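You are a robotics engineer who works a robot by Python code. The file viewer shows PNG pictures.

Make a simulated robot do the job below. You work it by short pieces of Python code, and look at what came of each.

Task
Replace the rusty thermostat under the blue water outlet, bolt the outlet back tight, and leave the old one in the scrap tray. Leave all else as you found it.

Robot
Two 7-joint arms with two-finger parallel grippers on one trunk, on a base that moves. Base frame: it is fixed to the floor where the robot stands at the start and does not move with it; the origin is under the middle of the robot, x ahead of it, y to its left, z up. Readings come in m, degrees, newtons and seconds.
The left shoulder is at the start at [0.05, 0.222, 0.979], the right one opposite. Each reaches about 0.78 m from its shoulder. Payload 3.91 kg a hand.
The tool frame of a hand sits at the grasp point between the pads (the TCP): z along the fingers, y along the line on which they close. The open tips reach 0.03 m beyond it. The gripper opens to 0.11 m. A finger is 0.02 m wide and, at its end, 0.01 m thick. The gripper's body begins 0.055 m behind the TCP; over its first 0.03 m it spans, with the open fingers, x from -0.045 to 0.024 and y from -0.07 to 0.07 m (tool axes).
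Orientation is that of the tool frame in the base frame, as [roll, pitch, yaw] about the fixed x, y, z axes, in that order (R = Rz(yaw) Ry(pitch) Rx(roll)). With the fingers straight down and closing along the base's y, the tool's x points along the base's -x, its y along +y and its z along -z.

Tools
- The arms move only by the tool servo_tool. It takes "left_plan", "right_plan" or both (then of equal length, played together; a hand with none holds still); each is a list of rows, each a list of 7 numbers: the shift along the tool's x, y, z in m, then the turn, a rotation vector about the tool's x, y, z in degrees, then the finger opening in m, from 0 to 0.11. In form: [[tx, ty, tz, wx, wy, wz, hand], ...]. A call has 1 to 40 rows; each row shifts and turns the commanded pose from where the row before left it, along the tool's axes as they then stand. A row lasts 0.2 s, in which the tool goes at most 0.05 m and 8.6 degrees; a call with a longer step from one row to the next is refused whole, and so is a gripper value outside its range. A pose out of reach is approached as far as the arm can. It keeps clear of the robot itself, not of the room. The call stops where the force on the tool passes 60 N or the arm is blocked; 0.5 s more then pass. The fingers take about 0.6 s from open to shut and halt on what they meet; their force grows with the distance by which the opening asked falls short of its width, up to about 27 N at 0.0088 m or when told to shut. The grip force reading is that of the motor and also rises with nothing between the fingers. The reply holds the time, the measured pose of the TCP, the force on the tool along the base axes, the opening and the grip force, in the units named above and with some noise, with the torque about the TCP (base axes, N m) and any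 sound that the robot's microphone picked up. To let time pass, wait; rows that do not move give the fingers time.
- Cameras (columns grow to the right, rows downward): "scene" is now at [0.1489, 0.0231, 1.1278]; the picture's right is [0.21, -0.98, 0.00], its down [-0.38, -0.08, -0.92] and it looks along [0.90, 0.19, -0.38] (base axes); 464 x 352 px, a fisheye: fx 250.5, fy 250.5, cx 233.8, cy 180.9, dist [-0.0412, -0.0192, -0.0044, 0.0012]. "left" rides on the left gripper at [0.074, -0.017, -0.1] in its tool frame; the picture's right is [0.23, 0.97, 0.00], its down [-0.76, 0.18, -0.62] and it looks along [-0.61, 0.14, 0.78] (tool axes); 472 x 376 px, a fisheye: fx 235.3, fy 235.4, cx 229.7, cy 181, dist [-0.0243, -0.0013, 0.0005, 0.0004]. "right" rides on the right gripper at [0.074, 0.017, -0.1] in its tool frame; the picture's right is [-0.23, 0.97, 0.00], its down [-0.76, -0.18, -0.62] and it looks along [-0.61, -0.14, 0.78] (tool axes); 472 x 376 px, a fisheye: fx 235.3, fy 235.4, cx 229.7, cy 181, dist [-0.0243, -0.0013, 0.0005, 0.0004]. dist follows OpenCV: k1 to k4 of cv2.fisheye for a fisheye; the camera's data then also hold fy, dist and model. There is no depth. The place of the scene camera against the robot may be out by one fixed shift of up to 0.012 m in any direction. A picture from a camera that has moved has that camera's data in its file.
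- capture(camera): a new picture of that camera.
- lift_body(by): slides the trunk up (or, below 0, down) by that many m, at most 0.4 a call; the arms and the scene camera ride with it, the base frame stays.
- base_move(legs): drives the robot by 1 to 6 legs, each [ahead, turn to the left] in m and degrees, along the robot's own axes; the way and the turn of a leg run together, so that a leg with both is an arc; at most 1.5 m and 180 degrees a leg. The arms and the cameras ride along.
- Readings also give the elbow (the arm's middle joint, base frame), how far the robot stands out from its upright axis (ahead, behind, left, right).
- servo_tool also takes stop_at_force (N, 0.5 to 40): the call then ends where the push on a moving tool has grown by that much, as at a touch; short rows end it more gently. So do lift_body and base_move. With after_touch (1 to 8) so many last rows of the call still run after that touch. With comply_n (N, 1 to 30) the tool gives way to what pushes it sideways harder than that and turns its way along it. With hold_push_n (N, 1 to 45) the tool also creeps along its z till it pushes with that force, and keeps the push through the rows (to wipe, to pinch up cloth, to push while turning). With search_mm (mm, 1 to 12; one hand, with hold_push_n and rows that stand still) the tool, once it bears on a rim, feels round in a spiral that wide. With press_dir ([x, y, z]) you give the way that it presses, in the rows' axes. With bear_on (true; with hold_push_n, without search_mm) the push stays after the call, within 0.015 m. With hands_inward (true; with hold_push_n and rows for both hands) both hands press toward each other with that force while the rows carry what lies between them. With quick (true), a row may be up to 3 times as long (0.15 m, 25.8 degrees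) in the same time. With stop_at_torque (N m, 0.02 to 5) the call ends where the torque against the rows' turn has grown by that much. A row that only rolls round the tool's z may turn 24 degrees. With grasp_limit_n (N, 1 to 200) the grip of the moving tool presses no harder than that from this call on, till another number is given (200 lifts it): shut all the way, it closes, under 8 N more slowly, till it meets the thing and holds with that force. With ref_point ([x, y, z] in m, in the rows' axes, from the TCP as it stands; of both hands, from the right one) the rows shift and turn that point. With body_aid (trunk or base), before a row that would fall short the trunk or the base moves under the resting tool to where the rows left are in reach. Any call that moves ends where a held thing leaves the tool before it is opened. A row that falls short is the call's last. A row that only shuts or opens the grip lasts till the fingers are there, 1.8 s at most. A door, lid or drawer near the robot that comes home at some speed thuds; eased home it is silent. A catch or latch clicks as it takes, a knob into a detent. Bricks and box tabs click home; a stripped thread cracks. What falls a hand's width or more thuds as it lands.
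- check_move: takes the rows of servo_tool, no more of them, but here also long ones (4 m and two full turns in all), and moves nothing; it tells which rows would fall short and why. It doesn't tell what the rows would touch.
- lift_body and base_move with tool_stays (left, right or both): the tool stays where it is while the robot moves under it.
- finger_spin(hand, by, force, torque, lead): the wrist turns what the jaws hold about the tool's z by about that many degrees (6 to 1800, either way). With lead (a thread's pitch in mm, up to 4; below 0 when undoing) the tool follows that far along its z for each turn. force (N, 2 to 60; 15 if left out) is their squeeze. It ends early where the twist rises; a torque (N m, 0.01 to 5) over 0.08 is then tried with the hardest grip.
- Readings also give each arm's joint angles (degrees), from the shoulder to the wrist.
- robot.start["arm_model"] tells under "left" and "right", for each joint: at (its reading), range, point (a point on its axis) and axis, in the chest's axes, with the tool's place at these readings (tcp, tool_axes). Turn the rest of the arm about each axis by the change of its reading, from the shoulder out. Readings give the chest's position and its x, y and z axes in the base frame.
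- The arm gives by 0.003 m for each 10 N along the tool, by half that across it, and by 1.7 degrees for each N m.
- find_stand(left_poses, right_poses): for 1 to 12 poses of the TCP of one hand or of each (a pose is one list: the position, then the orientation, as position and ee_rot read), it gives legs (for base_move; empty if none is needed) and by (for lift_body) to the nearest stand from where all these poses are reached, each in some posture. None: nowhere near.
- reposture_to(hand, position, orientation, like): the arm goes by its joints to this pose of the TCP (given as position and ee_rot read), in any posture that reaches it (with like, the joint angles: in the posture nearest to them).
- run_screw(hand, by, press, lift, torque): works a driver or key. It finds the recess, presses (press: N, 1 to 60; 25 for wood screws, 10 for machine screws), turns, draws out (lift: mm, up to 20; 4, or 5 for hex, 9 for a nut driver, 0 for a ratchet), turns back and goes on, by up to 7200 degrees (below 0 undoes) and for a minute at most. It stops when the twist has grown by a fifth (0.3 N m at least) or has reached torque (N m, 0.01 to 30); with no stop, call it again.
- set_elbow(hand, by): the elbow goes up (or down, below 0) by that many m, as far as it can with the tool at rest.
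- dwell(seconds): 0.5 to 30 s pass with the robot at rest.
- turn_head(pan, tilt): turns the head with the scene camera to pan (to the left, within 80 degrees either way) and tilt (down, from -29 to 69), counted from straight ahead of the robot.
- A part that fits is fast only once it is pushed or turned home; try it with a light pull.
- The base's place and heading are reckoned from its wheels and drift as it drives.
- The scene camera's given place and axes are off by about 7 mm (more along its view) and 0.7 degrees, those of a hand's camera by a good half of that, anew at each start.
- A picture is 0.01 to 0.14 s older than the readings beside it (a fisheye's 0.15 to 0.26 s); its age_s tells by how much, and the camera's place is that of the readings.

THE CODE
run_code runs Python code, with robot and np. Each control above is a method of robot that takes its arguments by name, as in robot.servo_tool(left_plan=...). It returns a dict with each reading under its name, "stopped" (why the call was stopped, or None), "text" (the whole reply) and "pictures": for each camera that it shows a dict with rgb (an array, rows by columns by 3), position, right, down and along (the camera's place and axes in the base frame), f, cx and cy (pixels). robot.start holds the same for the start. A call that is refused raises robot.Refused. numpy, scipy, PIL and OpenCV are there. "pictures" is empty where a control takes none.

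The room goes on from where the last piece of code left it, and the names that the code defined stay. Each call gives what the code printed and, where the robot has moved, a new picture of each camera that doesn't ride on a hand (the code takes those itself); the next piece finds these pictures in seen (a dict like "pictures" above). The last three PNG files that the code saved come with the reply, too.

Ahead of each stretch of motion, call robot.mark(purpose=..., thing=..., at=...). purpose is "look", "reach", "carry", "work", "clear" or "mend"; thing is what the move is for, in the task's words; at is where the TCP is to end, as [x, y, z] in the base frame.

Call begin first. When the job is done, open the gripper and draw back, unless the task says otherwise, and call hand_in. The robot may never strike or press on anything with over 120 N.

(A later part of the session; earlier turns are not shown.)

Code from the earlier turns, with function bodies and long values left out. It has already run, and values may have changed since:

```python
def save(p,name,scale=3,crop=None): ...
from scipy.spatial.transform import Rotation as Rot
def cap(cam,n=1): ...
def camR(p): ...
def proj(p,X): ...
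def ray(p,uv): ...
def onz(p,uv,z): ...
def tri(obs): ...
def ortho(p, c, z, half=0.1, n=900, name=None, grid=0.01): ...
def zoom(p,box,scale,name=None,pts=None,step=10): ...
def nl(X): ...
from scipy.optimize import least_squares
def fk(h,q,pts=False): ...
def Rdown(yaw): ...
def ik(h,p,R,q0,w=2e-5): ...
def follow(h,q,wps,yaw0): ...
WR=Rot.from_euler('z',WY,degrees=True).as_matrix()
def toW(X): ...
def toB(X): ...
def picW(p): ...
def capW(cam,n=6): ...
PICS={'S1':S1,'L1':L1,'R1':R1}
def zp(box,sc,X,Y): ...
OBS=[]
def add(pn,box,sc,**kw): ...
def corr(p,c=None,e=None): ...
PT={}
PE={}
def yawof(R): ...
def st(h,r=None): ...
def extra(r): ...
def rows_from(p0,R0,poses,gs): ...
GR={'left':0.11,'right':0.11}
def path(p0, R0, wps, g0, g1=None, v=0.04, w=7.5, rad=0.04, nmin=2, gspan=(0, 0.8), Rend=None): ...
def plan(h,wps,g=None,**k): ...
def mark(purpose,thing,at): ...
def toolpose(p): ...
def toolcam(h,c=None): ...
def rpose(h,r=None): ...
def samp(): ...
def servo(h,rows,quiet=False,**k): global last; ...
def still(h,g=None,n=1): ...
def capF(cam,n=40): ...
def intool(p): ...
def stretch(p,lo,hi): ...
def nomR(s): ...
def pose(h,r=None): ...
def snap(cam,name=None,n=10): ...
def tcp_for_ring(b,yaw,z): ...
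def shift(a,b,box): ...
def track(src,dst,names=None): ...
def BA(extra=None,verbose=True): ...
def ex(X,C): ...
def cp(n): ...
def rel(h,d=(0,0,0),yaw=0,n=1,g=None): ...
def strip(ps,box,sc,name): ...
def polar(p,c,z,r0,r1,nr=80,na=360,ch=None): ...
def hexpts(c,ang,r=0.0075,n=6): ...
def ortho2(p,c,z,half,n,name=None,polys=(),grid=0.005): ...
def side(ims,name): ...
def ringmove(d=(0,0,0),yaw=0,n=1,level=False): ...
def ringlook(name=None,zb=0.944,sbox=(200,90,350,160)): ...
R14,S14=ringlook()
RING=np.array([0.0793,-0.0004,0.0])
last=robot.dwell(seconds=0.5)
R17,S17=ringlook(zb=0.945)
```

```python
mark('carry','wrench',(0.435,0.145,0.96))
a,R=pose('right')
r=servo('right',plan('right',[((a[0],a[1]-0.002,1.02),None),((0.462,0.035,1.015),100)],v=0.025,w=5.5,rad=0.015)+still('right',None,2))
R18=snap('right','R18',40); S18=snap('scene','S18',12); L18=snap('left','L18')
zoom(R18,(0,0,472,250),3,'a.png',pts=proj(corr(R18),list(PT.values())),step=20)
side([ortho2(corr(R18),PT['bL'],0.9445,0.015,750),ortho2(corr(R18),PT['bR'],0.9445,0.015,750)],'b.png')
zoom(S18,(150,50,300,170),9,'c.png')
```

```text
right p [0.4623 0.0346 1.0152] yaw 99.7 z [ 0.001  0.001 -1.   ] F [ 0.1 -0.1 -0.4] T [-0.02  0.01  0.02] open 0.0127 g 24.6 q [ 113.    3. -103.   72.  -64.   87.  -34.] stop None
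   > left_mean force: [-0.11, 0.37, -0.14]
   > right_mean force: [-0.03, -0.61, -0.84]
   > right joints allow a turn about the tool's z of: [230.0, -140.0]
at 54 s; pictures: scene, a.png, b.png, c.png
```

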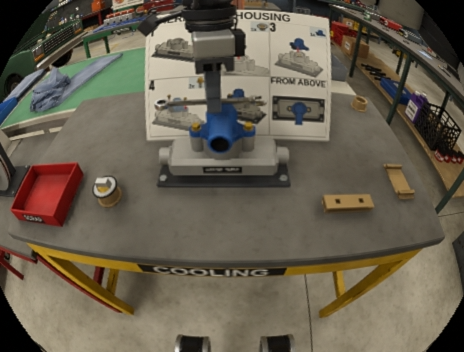

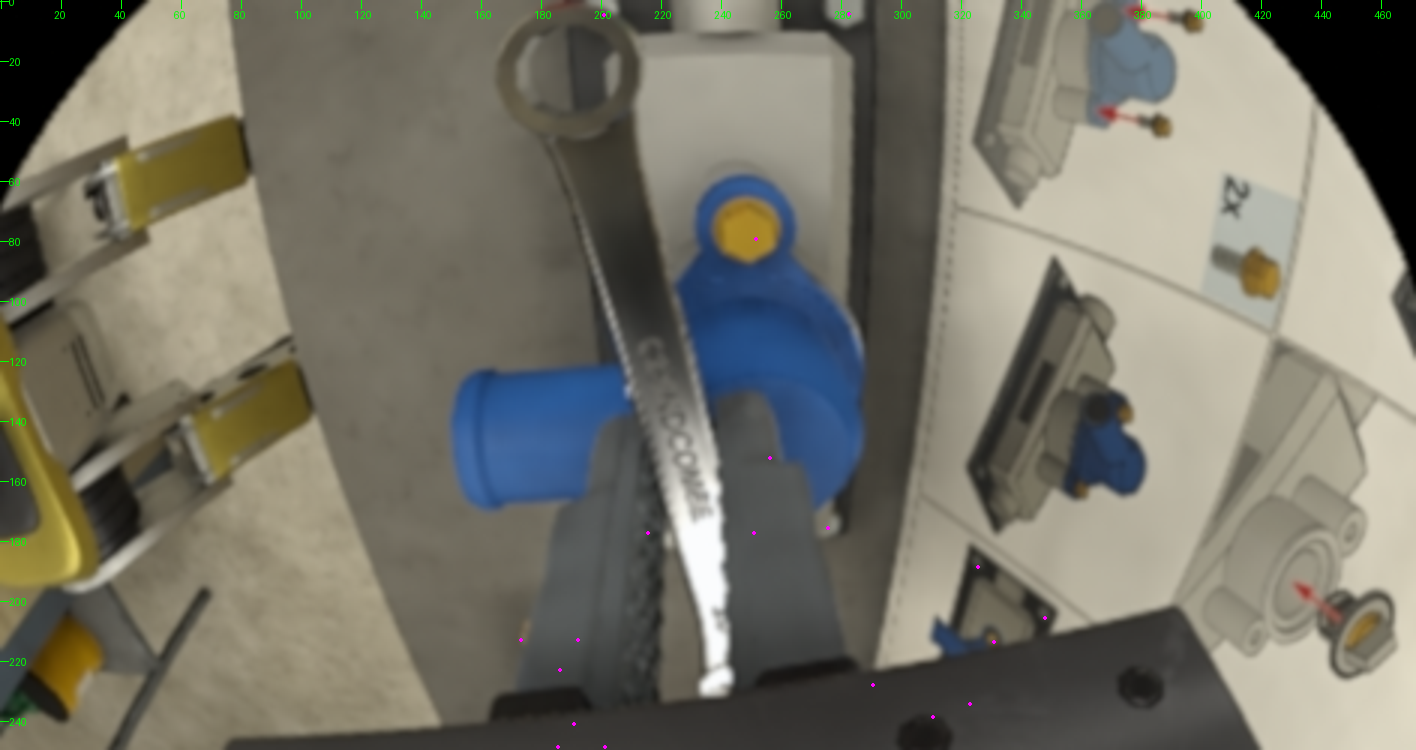

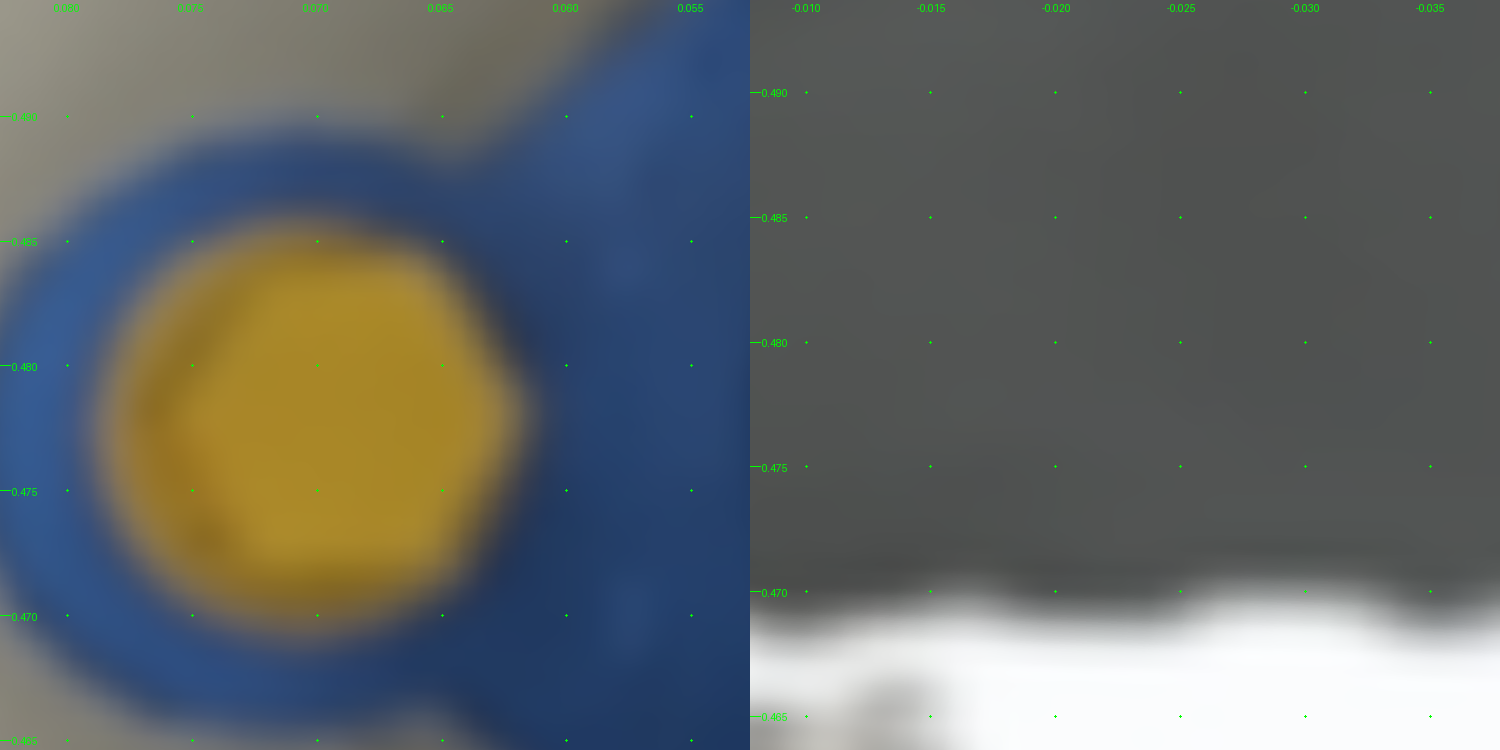

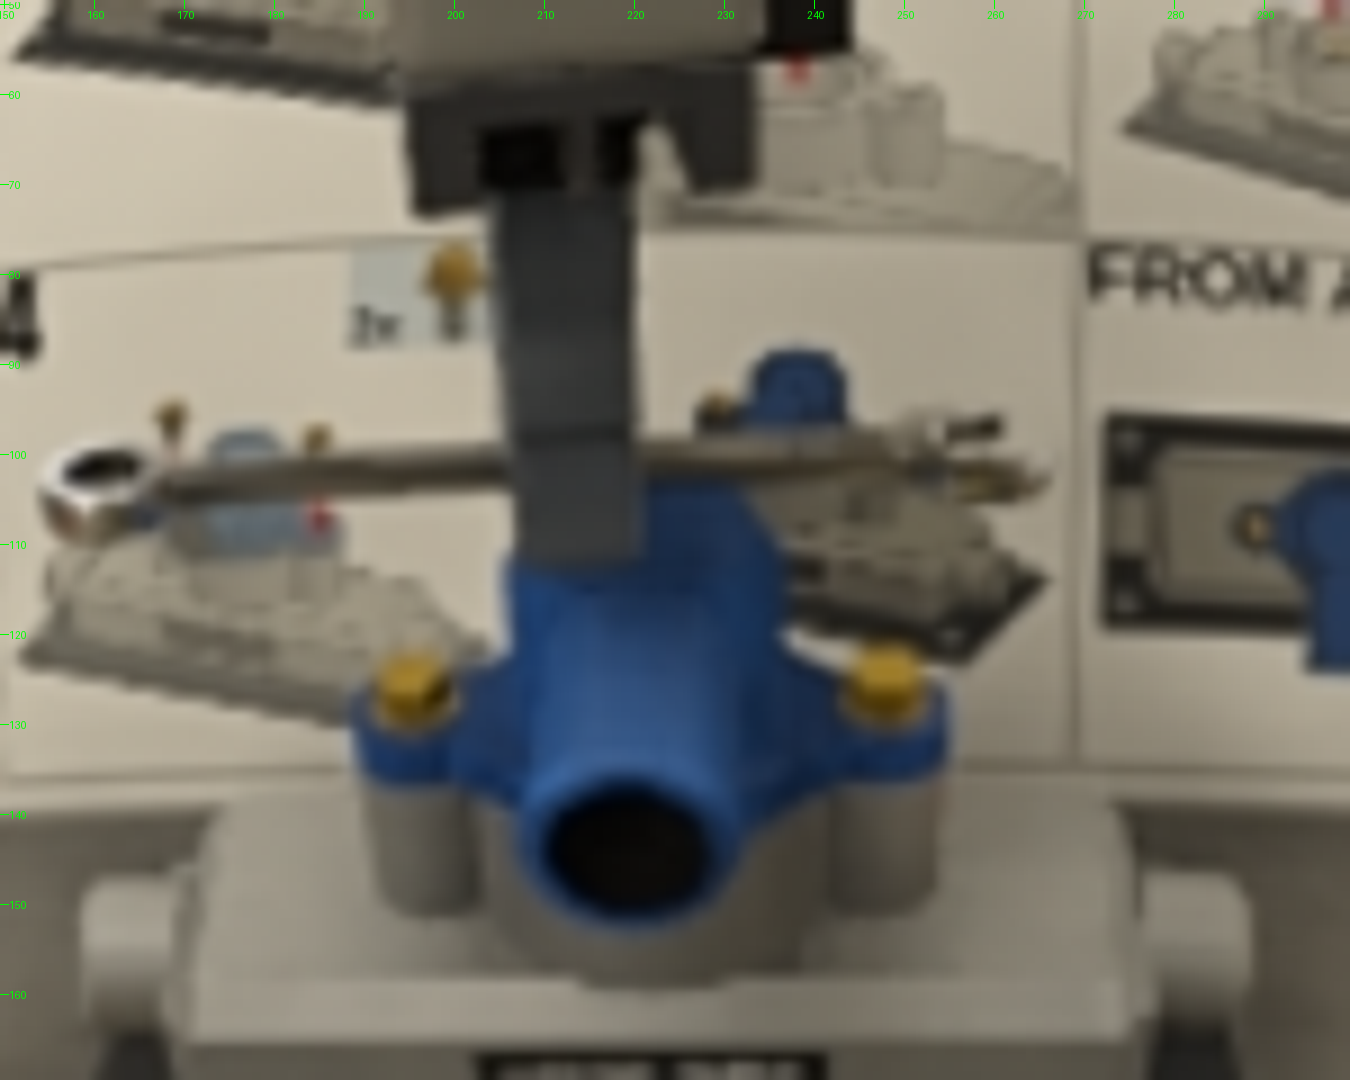

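```python
def addo(pn,c,z,half,n,**kw):
    for k,(u,v) in kw.items():
        X=[c[0]+half-v/(n-1)*2*half,c[1]+half-u/(n-1)*2*half,z]; OBS.append((pn,k,proj(corr(PICS[pn]),X)[0]))
addo('R18',PT['bL'],0.9445,0.015,750,bL=(355,415))
add('R18',(0,0),3,pBR=(826,521),q3=(977,565),q4=(1043,616))
PICS['R17']=R17; a,R=R17['tool']; addo('R17',a+R@(RING+[0,0,0.013]),0.945,0.015,750,bR=(372,374))
PICS['R14']=R14; a,R=R14['tool']; addo('R14',a+R@(np.array([0.0792,-0.0002,0.013])),0.944,0.015,750,bR=(349,361))
track('S7','S18',['pFL','pFR','bL','bR','th','postL','postR','q1','q2','q3','q4','qL','qR','h1','h2'])
track('S7','S13',['pFL','pFR','bL','th','postL','h1','h2'])
BA(ex,verbose=['R13','R14','R17','R18','S18','bL','bR','ring2','ring','wC','wA','dome','h1','h2'])
a,R=toolpose(corr(PICS['R18'],np.zeros(6),PE['R18']))
X,e=tri([(cp('R18'),zp((0,0),3,568,71)),(cp('S18'),zp((150,50),9,104,468))]); print(R.T@(X-a),e)
side([ortho2(cp('R3'),(0.51,-0.368),0.859,0.025,750),ortho2(cp('R7'),(0.547,-0.315),0.846,0.025,750)],'a.png')
zoom(L18,(20,60,200,190),7,'b.png')
```

```text
scene [-2.7  8.   5.8] [-0.49  0.05  0.26] +- [1.2 1.6 1.2]
left [3.2 2.5 1.5] [0.39 0.28 0.  ] +- [1.5 1.7 1.7]
right [-0.9  1.1  0.3] [-0.13  0.35 -0.44] +- [0.4 1.1 1.4]
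R13 rms 0.18 [ 0.   0.2 -0.5] [0.01 0.02 0.01] []
R14 rms 0.06 [-0.7  0.3  0.1] [-0.01 -0.01 -0.01] []
R17 rms 0.08 [1.  0.2 0.3] [-0.01  0.02  0.01] []
R18 rms 0.43 [ 0.5 -0.  -0.3] [-0.02  0.02  0.  ] [('pBR', [0.0, 1.2])]
S18 rms 0.26 [0.2 0.1 0.1] [-0.02  0.01  0.03] [('qR', [-0.8, 0.0])]
bL [0.479  0.0679 0.9449] [0.6 0.6 1.8]
bR [ 0.4786 -0.0224  0.9448] [0.5 0.5 1.8]
dome [0.4802 0.0224 0.9735] [1.  0.7 1.9]
h1 [ 0.3788 -0.182   0.8576] [0.5 0.5 1.8]
h2 [ 0.3784 -0.2322  0.8576] [0.5 0.5 1.8]
ring [ 0.3615 -0.3674  0.8617] [0.6 0.7 2. ]
ring2 [ 0.4003 -0.2934  0.8502] [0.5 0.5 2. ]
wA [ 0.3877 -0.3928  0.8444] [0.7 0.7 1.9]
wC [ 0.3962 -0.393   0.8548] [0.7 0.7 1.9]
[ 0.0771 -0.0001  0.0042] [array([0.6, 1.4]), array([-0.5,  0.1])]
at 54 s; pictures: a.png, b.png
```

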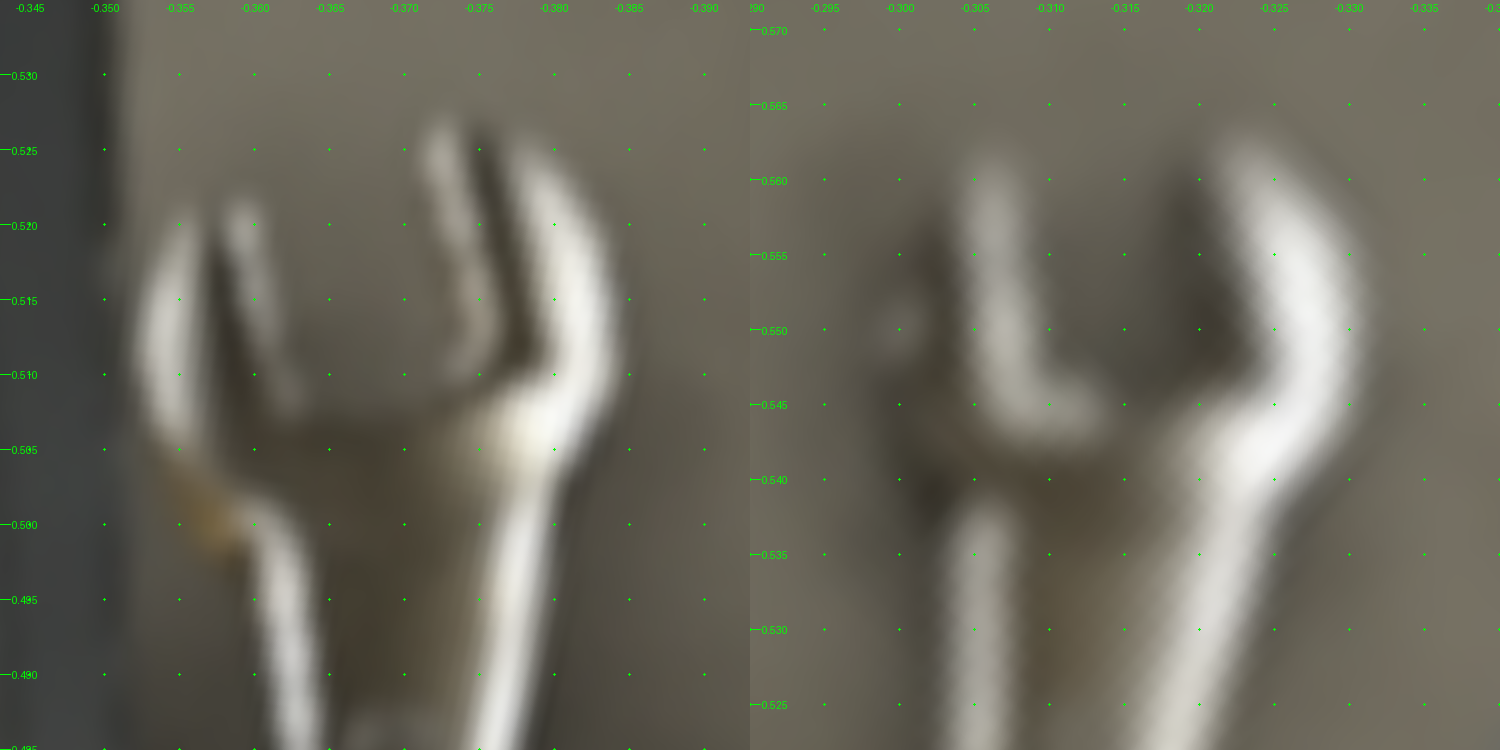

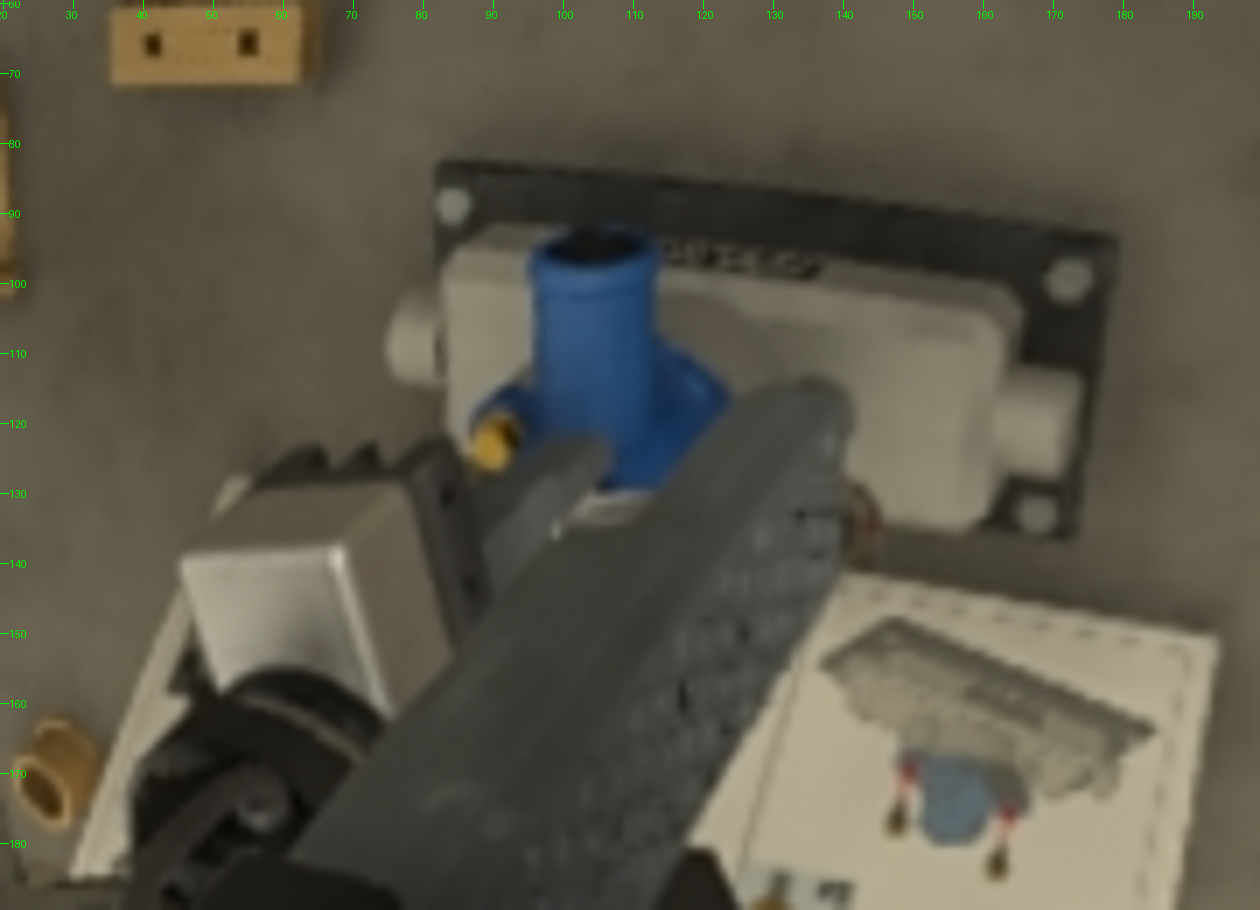

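```python
PITCH=5.9; JAW=np.array([-0.0736,0.003,0.0246]); JANG=194.5
def Ry(d): return Rot.from_euler('y',d,degrees=True).as_matrix()
def Rz(d): return Rot.from_euler('z',d,degrees=True).as_matrix()
def u(d): return np.array([np.cos(np.radians(d)),np.sin(np.radians(d)),0])
def jawpose(c,yaw):
    R=Rdown(yaw)@Ry(-PITCH); return np.array(c)-R@JAW,R
def jawpts(a,R):
    Rw=R@Ry(PITCH); c=a+R@JAW; f=Rw@u(-JANG); s=Rw@u(-JANG+90)
    return np.array([c+f*x+s*y+Rw[:,2]*z for x,y in [(0.008,0.008),(0.008,-0.008),(-0.0075,0),(-0.002,0.015),(-0.002,-0.015)] for z in (-0.003,)])
a,R=R18['tool']; zoom(S18,(230,80,280,115),20,'b.png',pts=proj(cp('S18'),jawpts(a,R)))
BL=np.r_[PT['bL'][:2],0.9422]; BR=np.r_[PT['bR'][:2],0.9422]
yw=135.2; tg,Rt=jawpose(BL-0.021*u(yw+JANG),yw); print(tg)
mark('carry','wrench',tg)
rows=plan('right',[((tg[0],tg[1],1.017),yw),(tg,yw)],v=0.025,w=5.5,rad=0.02,Rend=Rt)+still('right',None,2)
print(robot.check_move(right_plan=rows)['text'])
r=servo('right',rows)
def jawlook(name=None,box=(140,85,260,175),sc=11):
    p=snap('right',name,8); s=snap('scene',None,12); a,R=p['tool']; print('jaw',a+R@JAW,'yaw %.1f'%yawof(R))
    zoom(s,box,sc,'a.png',pts=proj(corr(s),jawpts(a,R))); return p,s
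R19,S19=jawlook('R19'); L19=snap('left')
side([zoom(R19,(120,100,340,260),4),zoom(L19,(60,70,180,170),6)],'c.png')
```

```text
[0.405  0.1298 0.9591]
every row is in reach
right p [0.4056 0.1282 0.9594] yaw 135.3 z [ 0.078 -0.072 -0.994] F [-0.5  0.6 -0.1] T [ 0.01 -0.04  0.  ] open 0.0127 g 23.7 q [ 109.  -13. -102.   70.  -72.   84.  -55.] stop None
   > left_mean force: [-0.15, -0.15, -0.02]
   > right_mean force: [-0.12, -0.04, -1.16]
   > right joints allow a turn about the tool's z of: [200.0, -110.0]
jaw [0.4617 0.0771 0.9428] yaw 135.3
at 57 s; pictures: scene, b.png, a.png, c.png
```

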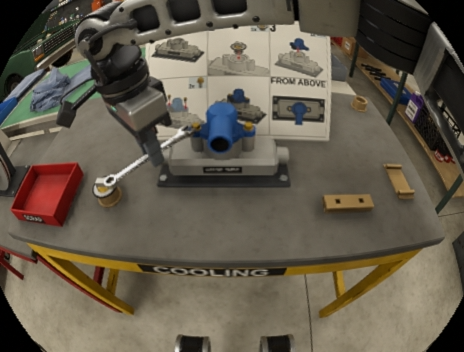

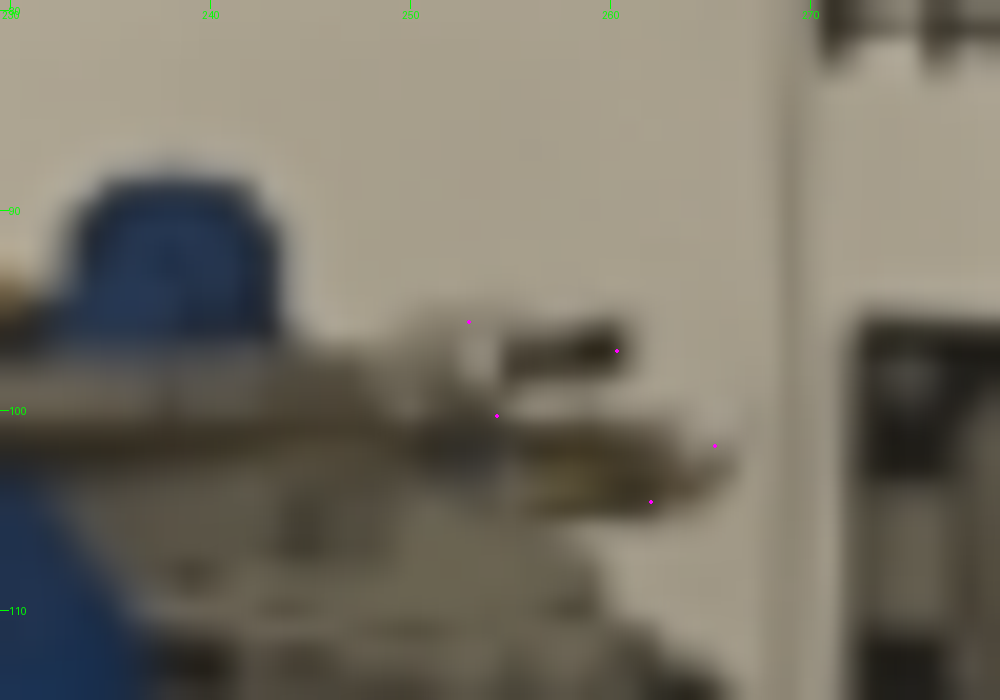

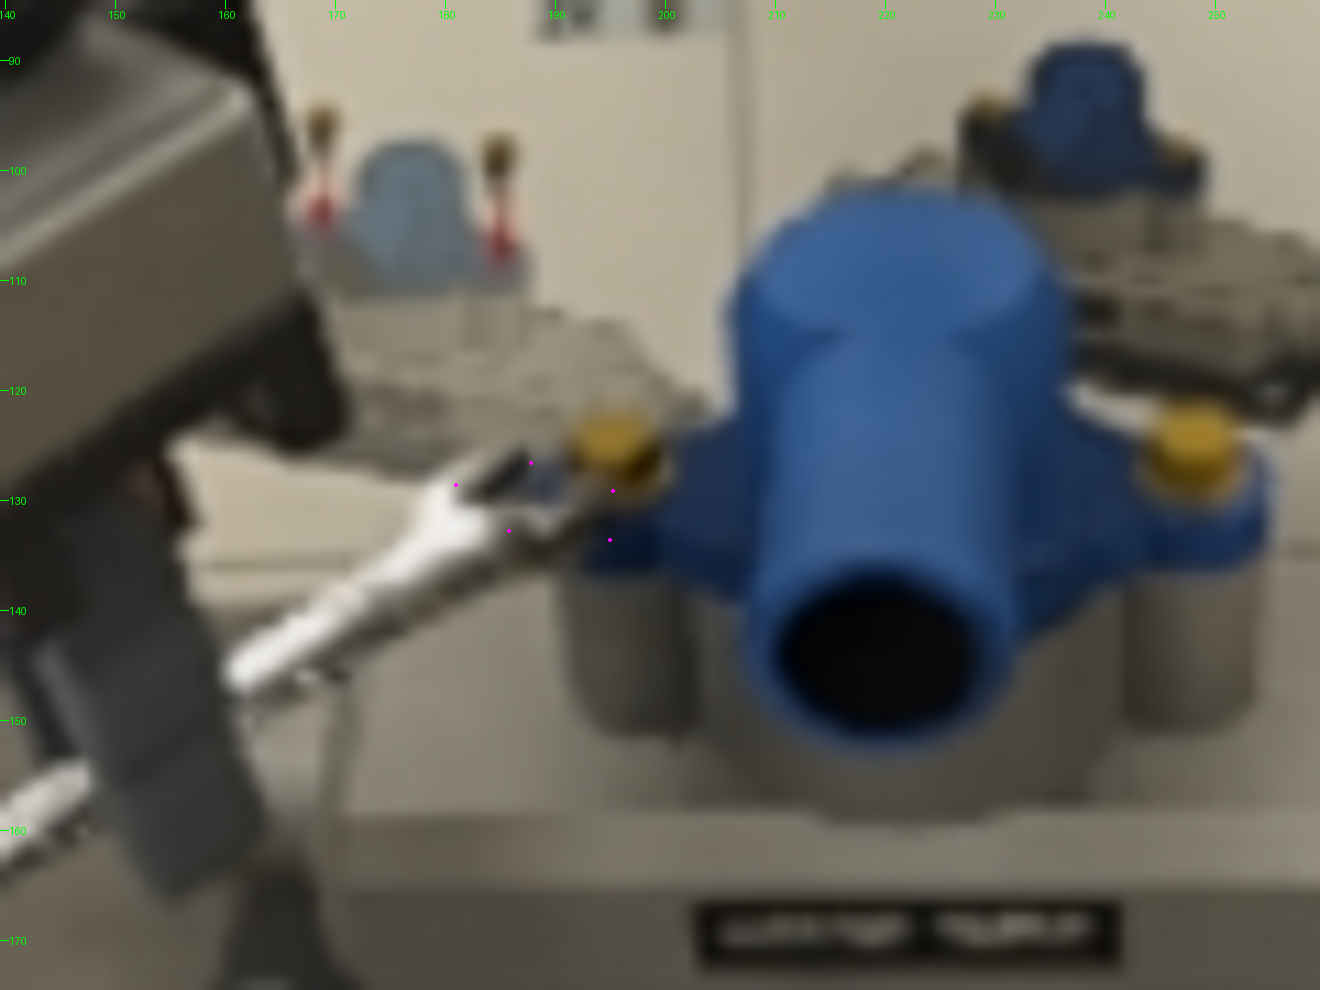

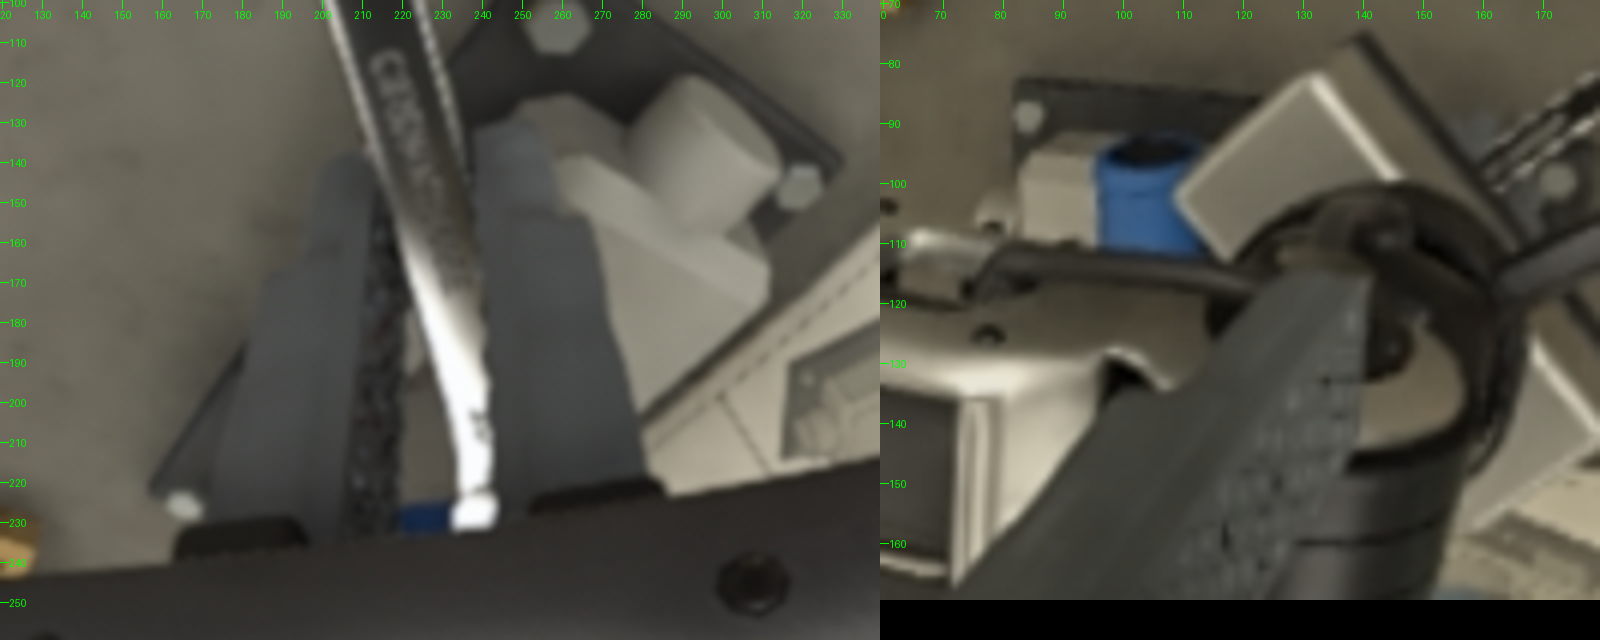

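```python
PICS['S19']=S19; track('S18','S19',['pFR','bR','postR','q1','q2','q3','q4','qL','qR','h1','h2','pFL'])
add('R19',(120,100),4,pBL=(799,187),pFR=(184,506),pFL=(557,27))
def loc(pn,sig=1.5):
    p=PICS[pn]; o=[(PT[k],uv) for a,k,uv in OBS if a==pn and k in PT]; X=np.array([a for a,b in o]); U=np.array([b for a,b in o])
    s=least_squares(lambda e:np.r_[((proj(corr(p,None,e),X)-U)/0.3).ravel(),e/sig/np.r_[[.0007]*3,[.001]*3]],np.zeros(6),x_scale=0.001,loss='soft_l1',f_scale=2)
    PE[pn]=s.x; print(pn,'shift W mm',np.round(camR(p)@s.x[:3]*1000,1),np.round(np.degrees(s.x[3:]),2),'res',np.round(np.abs(s.fun[:-6]).max()*0.3,2))
    if p['cam']!='scene': return toolpose(corr(p,np.zeros(6),s.x))
loc('S19'); a,R=loc('R19'); print(a+R@JAW)
fing=[a+R@np.array([x,y,z]) for x,y,z in [(0.01,-0.016,0.03),(-0.01,-0.016,0.03),(0.0777,-0.0003,0.0045)]]
zoom(S19,(170,110,210,142),30,'a.png',pts=proj(cp('S19'),np.r_[jawpts(a,R),[PT['bL']]]),step=5)
zoom(S19,(90,110,260,200),8,'b.png',pts=proj(cp('S19'),np.r_[jawpts(a,R),[PT['bL'],PT['bR']],fing]))
```

```text
S19 shift W mm [-0.1 -0.2 -0.2] [-0.02  0.   -0.01] res 0.54
R19 shift W mm [ 0.6 -0.1 -0.7] [-0.   -0.01  0.05] res 0.65
[0.4623 0.077  0.9421]
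at 57 s; pictures: a.png, b.png
```

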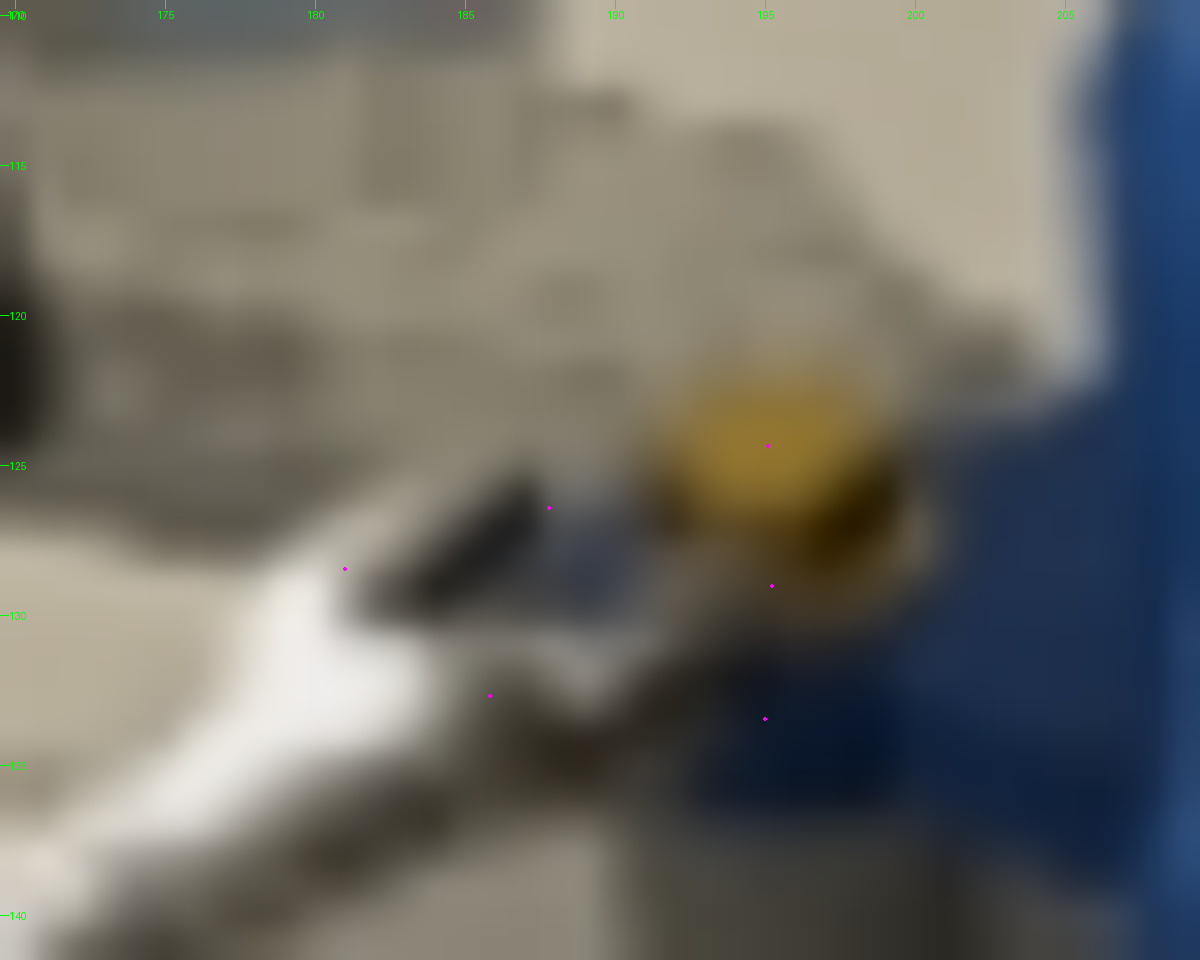

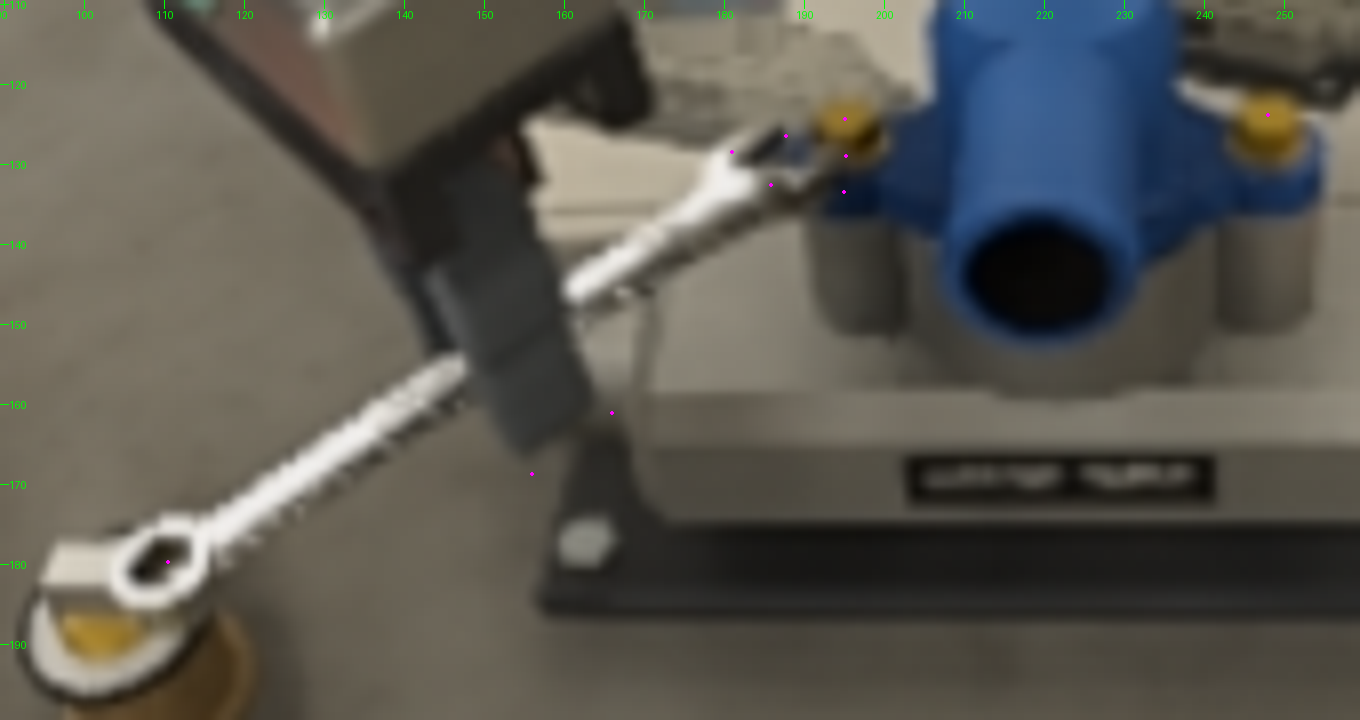

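```python
mark('work','left bolt of the outlet',jawpose(BL,135.2)[0])
ph=135.2+JANG
r=servo('right',rel('right',0.003*u(ph)-0.0012*u(ph+90)+[0,0,-0.0017],n=2)+rel('right',0.021*u(ph),n=14),stop_at_force=4)
last=robot.dwell(seconds=0.5); st('right'); extra(last)
R20,S20=jawlook('R20',(170,105,220,145),24)
```

```text
right p [0.4243 0.1179 0.9558] yaw 135.4 z [ 0.078 -0.073 -0.994] F [-1.7  0.4 -0.6] T [-0.01  0.    0.05] open 0.0127 g 24.7 q [ 108.  -12. -103.   69.  -73.   84.  -58.] stop stopped in row 16 (right hand): the force on the tool changed by as much as was asked; the commanded pose now lies on the row's line, as far along as the tool got
   > right joints allow a turn about the tool's z of: [240.0, -110.0]
   > stopped in row 16 (right hand): the force on the tool changed by as much as was asked; the commanded pose now lies on the row's line, as far along as the tool got
right p [0.4243 0.1179 0.9558] yaw 135.4 z [ 0.078 -0.073 -0.994] F [-0.4  0.4 -0.5] T [0.02 0.05 0.  ] open 0.0127 g 24.4 q [ 108.  -12. -103.   69.  -73.   84.  -58.] stop None
   > left_mean force: [0.3, 0.11, 0.47]
   > right_mean force: [-0.72, 0.46, -0.54]
jaw [0.4805 0.0669 0.9392] yaw 135.4
at 61 s; pictures: scene, a.png
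```

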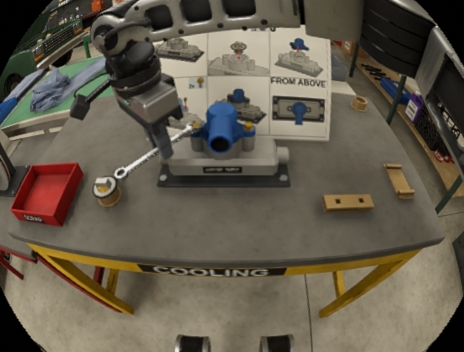

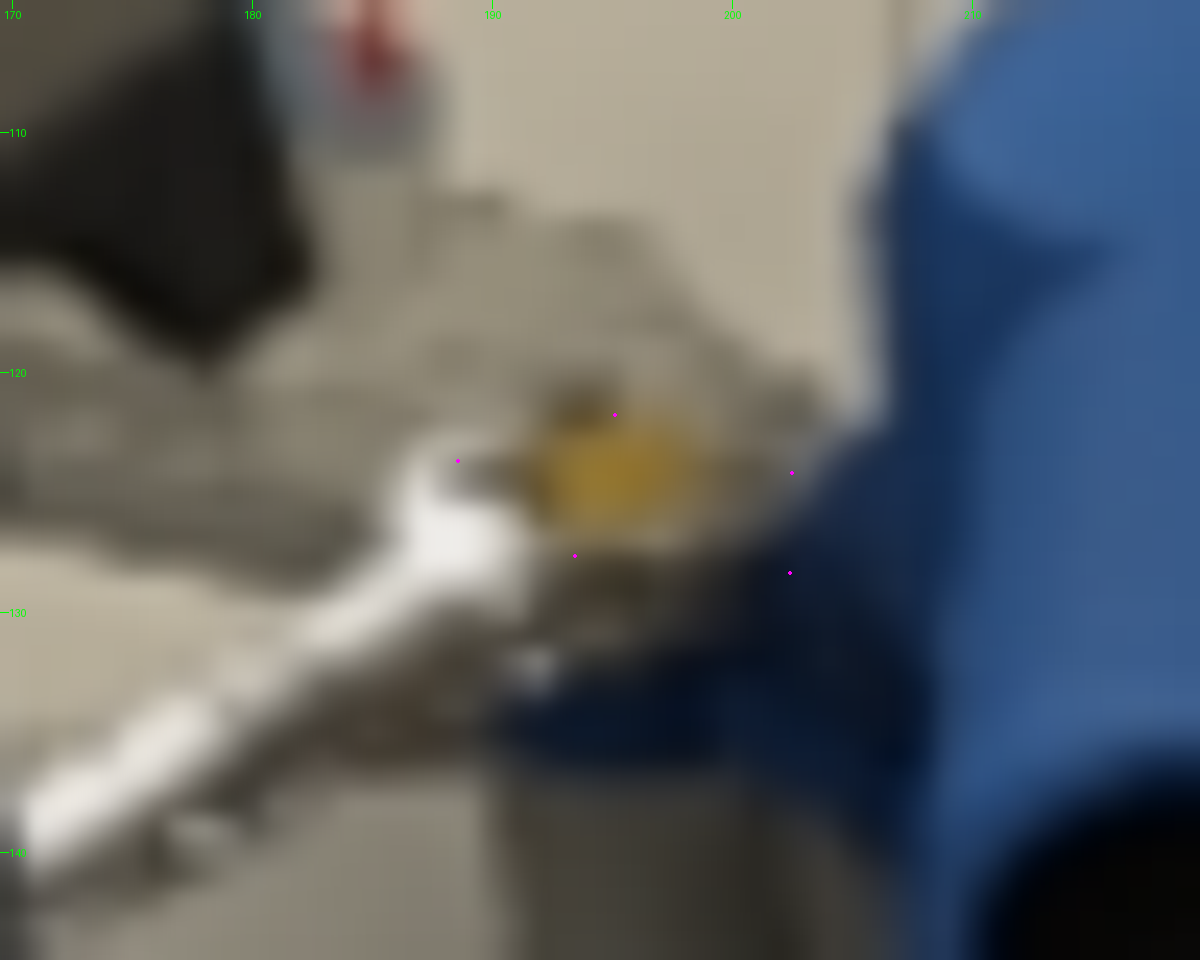

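```python
a,R=pose('right'); JAW=R.T@(BL-a); print(JAW)
def swing(b,deg,n,push=0.0):
    a,R=pose('right'); out=[]
    for t in np.arange(1,n+1)/n:
        Q=Rz(deg*t); out.append((b+Q@(a-b+push*min(1,t*n/2)*u(yawof(R)+JANG)),Q@R))
    return rows_from(a,R,out,[GR['right']]*n)
def tq(b):
    a,R=pose('right'); F=np.array(last.get('right_mean force',last['right_contact_force']))@WR; T=np.array(last['right_wrist_torque'])@WR
    t=(T+np.cross(a-b,F))[2]; print('bolt torque %.2f'%t,'F along jaw %.1f'%(F@u(yawof(R)+JANG)),'yaw %.1f'%yawof(R)); return t
mark('work','left bolt of the outlet',jawpose(BL,170)[0])
r=servo('right',swing(BL,10,6,0.0003)+still('right',None,2),stop_at_force=30); tq(BL)
R21,S21=jawlook(None,(160,105,220,155),20)
```

```text
[-0.0722  0.0028  0.0215]
right p [0.4166 0.108  0.9564] yaw 145.1 z [ 0.09  -0.056 -0.994] F [-1.1  1.6  0.2] T [ 0.05 -0.02  0.03] open 0.0127 g 23.9 q [ 108.   -8. -102.   75.  -74.   83.  -65.] stop None
   > left_mean force: [0.13, 0.17, 0.07]
   > right_mean force: [-1.21, 1.42, -0.65]
   > right joints allow a turn about the tool's z of: [250.0, -100.0]
bolt torque -0.05 F along jaw -1.2 yaw 145.1
jaw [0.479  0.068  0.9427] yaw 145.1
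at 63 s; pictures: scene, a.png
```

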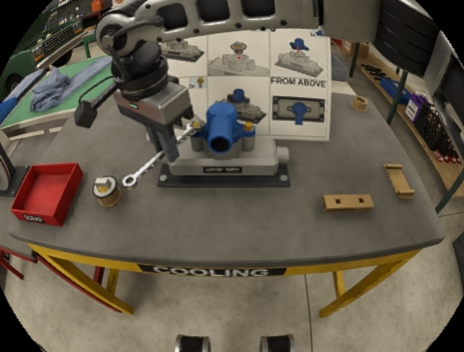

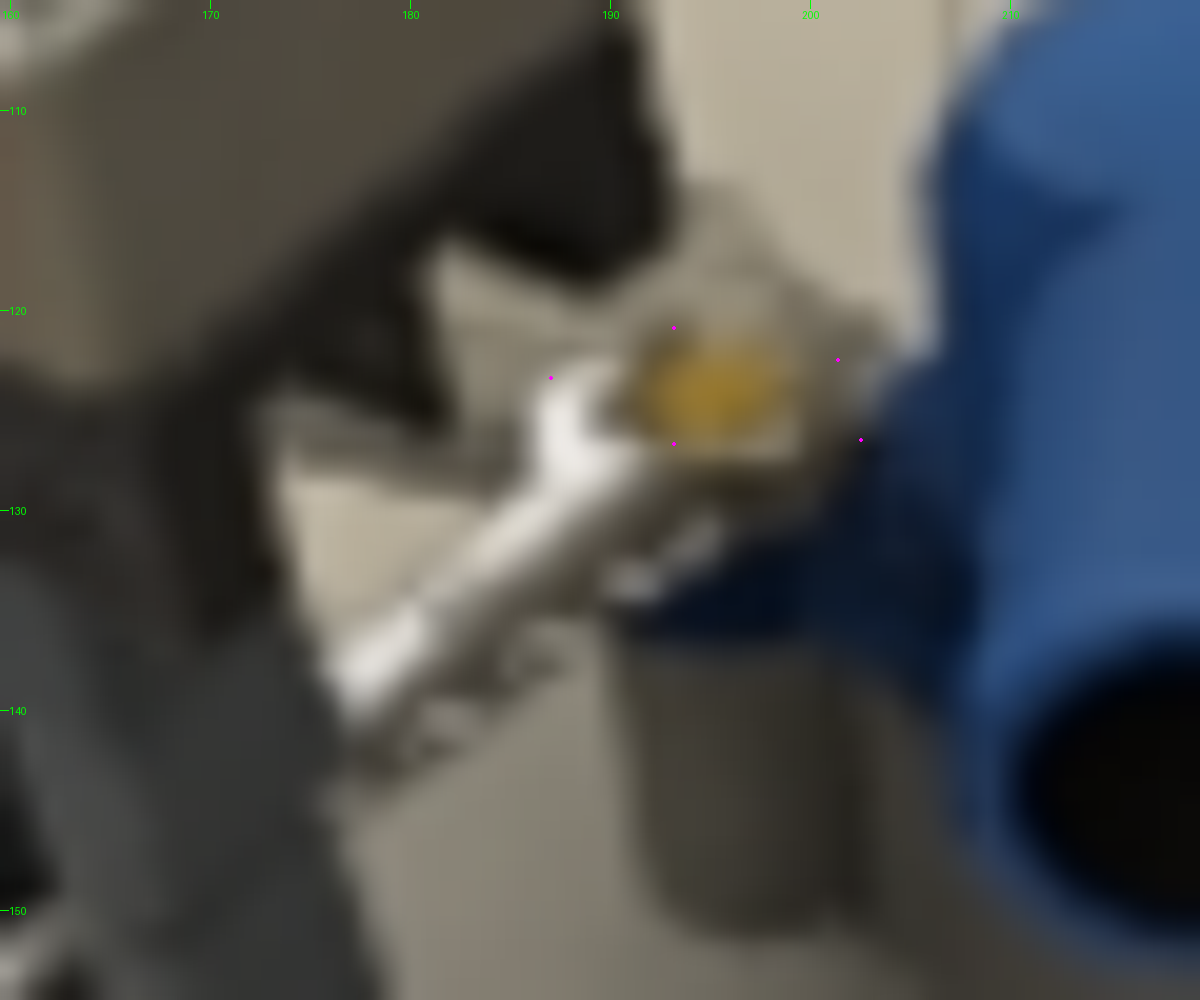

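```python
r=servo('right',swing(BL,10,6)+still('right',None,2),stop_at_force=30); tq(BL)
R21,S21=jawlook(None,(160,105,220,155),20)
```

```text
right p [0.4099 0.0961 0.9567] yaw 155.2 z [ 0.093 -0.038 -0.995] F [-1.1  1.4 -0.1] T [0.01 0.01 0.05] open 0.0127 g 24.0 q [ 108.   -5. -101.   80.  -76.   82.  -73.] stop None
   > left_mean force: [-0.08, -0.17, -0.49]
   > right_mean force: [-1.89, 0.98, -0.37]
   > right joints allow a turn about the tool's z of: [260.0, -100.0]
bolt torque -0.02 F along jaw -1.7 yaw 155.2
jaw [0.4782 0.0676 0.9426] yaw 155.2
at 65 s; pictures: scene, a.png
```

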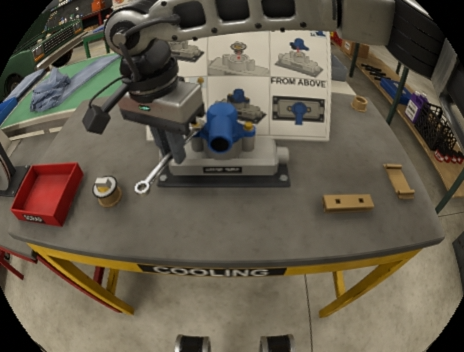

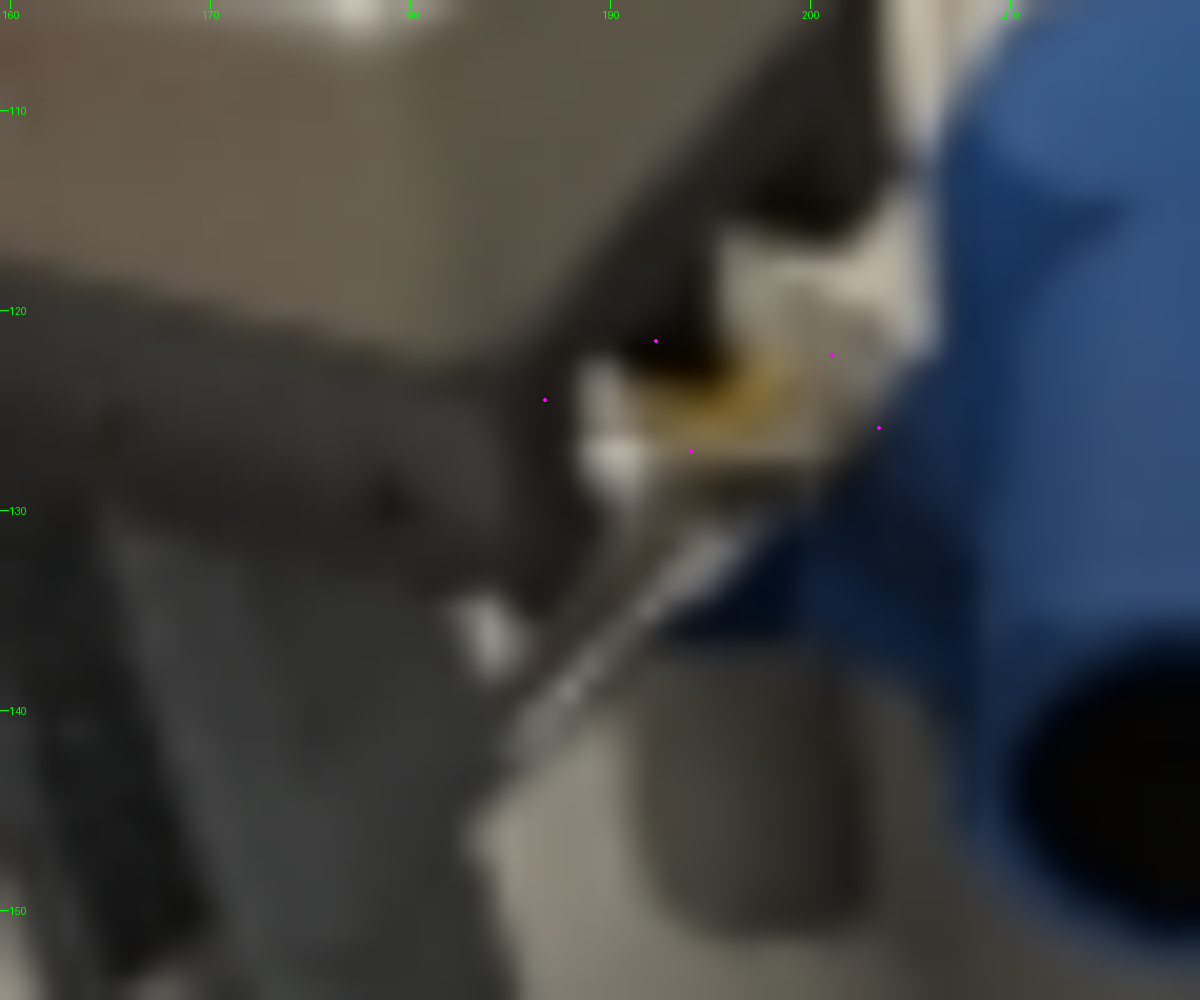

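```python
r=servo('right',swing(BL,12,6)+still('right',None,2),stop_at_force=6); t=tq(BL)
if not r['stopped'] and abs(t)<0.2:
    a,R=pose('right'); y=yawof(R); b=a-0.022*u(y+JANG)
    mark('carry','wrench',(0.40,0.04,1.015))
    r=servo('right',plan('right',[(b,None),((b[0],b[1],1.02),None),((0.42,0.03,1.02),178)],v=0.025,w=5.5,rad=0.008,Rend=Rdown(178)@Ry(-PITCH))+still('right',None,2))
R22=snap('right','R22',30); S22=snap('scene',None,12); L22=snap('left')
zoom(R22,(0,0,472,250),3,'a.png',step=20)
side([ortho2(corr(R22),PT['bL'],0.9445,0.015,750),ortho2(corr(R22),PT['bR'],0.9445,0.015,750)],'b.png')
side([zoom(S18,(180,110,210,140),20),zoom(S22,(180,110,210,140),20)],'c.png')
```

```text
right p [0.406  0.081  0.9561] yaw 167.6 z [ 0.103 -0.021 -0.994] F [-3.5 -0.3 -0.6] T [-0.01  0.01 -0.03] open 0.0127 g 24.7 q [ 108.   -1. -101.   85.  -78.   82.  -83.] stop None
   > left_mean force: [-0.1, -0.05, -0.08]
   > right_mean force: [-3.06, -0.26, -0.26]
   > right joints allow a turn about the tool's z of: [280.0, -90.0]
bolt torque -0.05 F along jaw -2.9 yaw 167.6
right p [0.4208 0.0295 1.0196] yaw 177.7 z [ 0.098 -0.004 -0.995] F [-0.5  0.6 -1.2] T [0.01 0.04 0.  ] open 0.0127 g 23.8 q [112.   9. -96.  89. -74.  88. -99.] stop None
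   > left_mean force: [-0.28, -0.02, -0.38]
   > right_mean force: [0.19, 0.56, -0.65]
   > right joints allow a turn about the tool's z of: [310.0, -70.0]
at 69 s; pictures: scene, a.png, b.png, c.png
```

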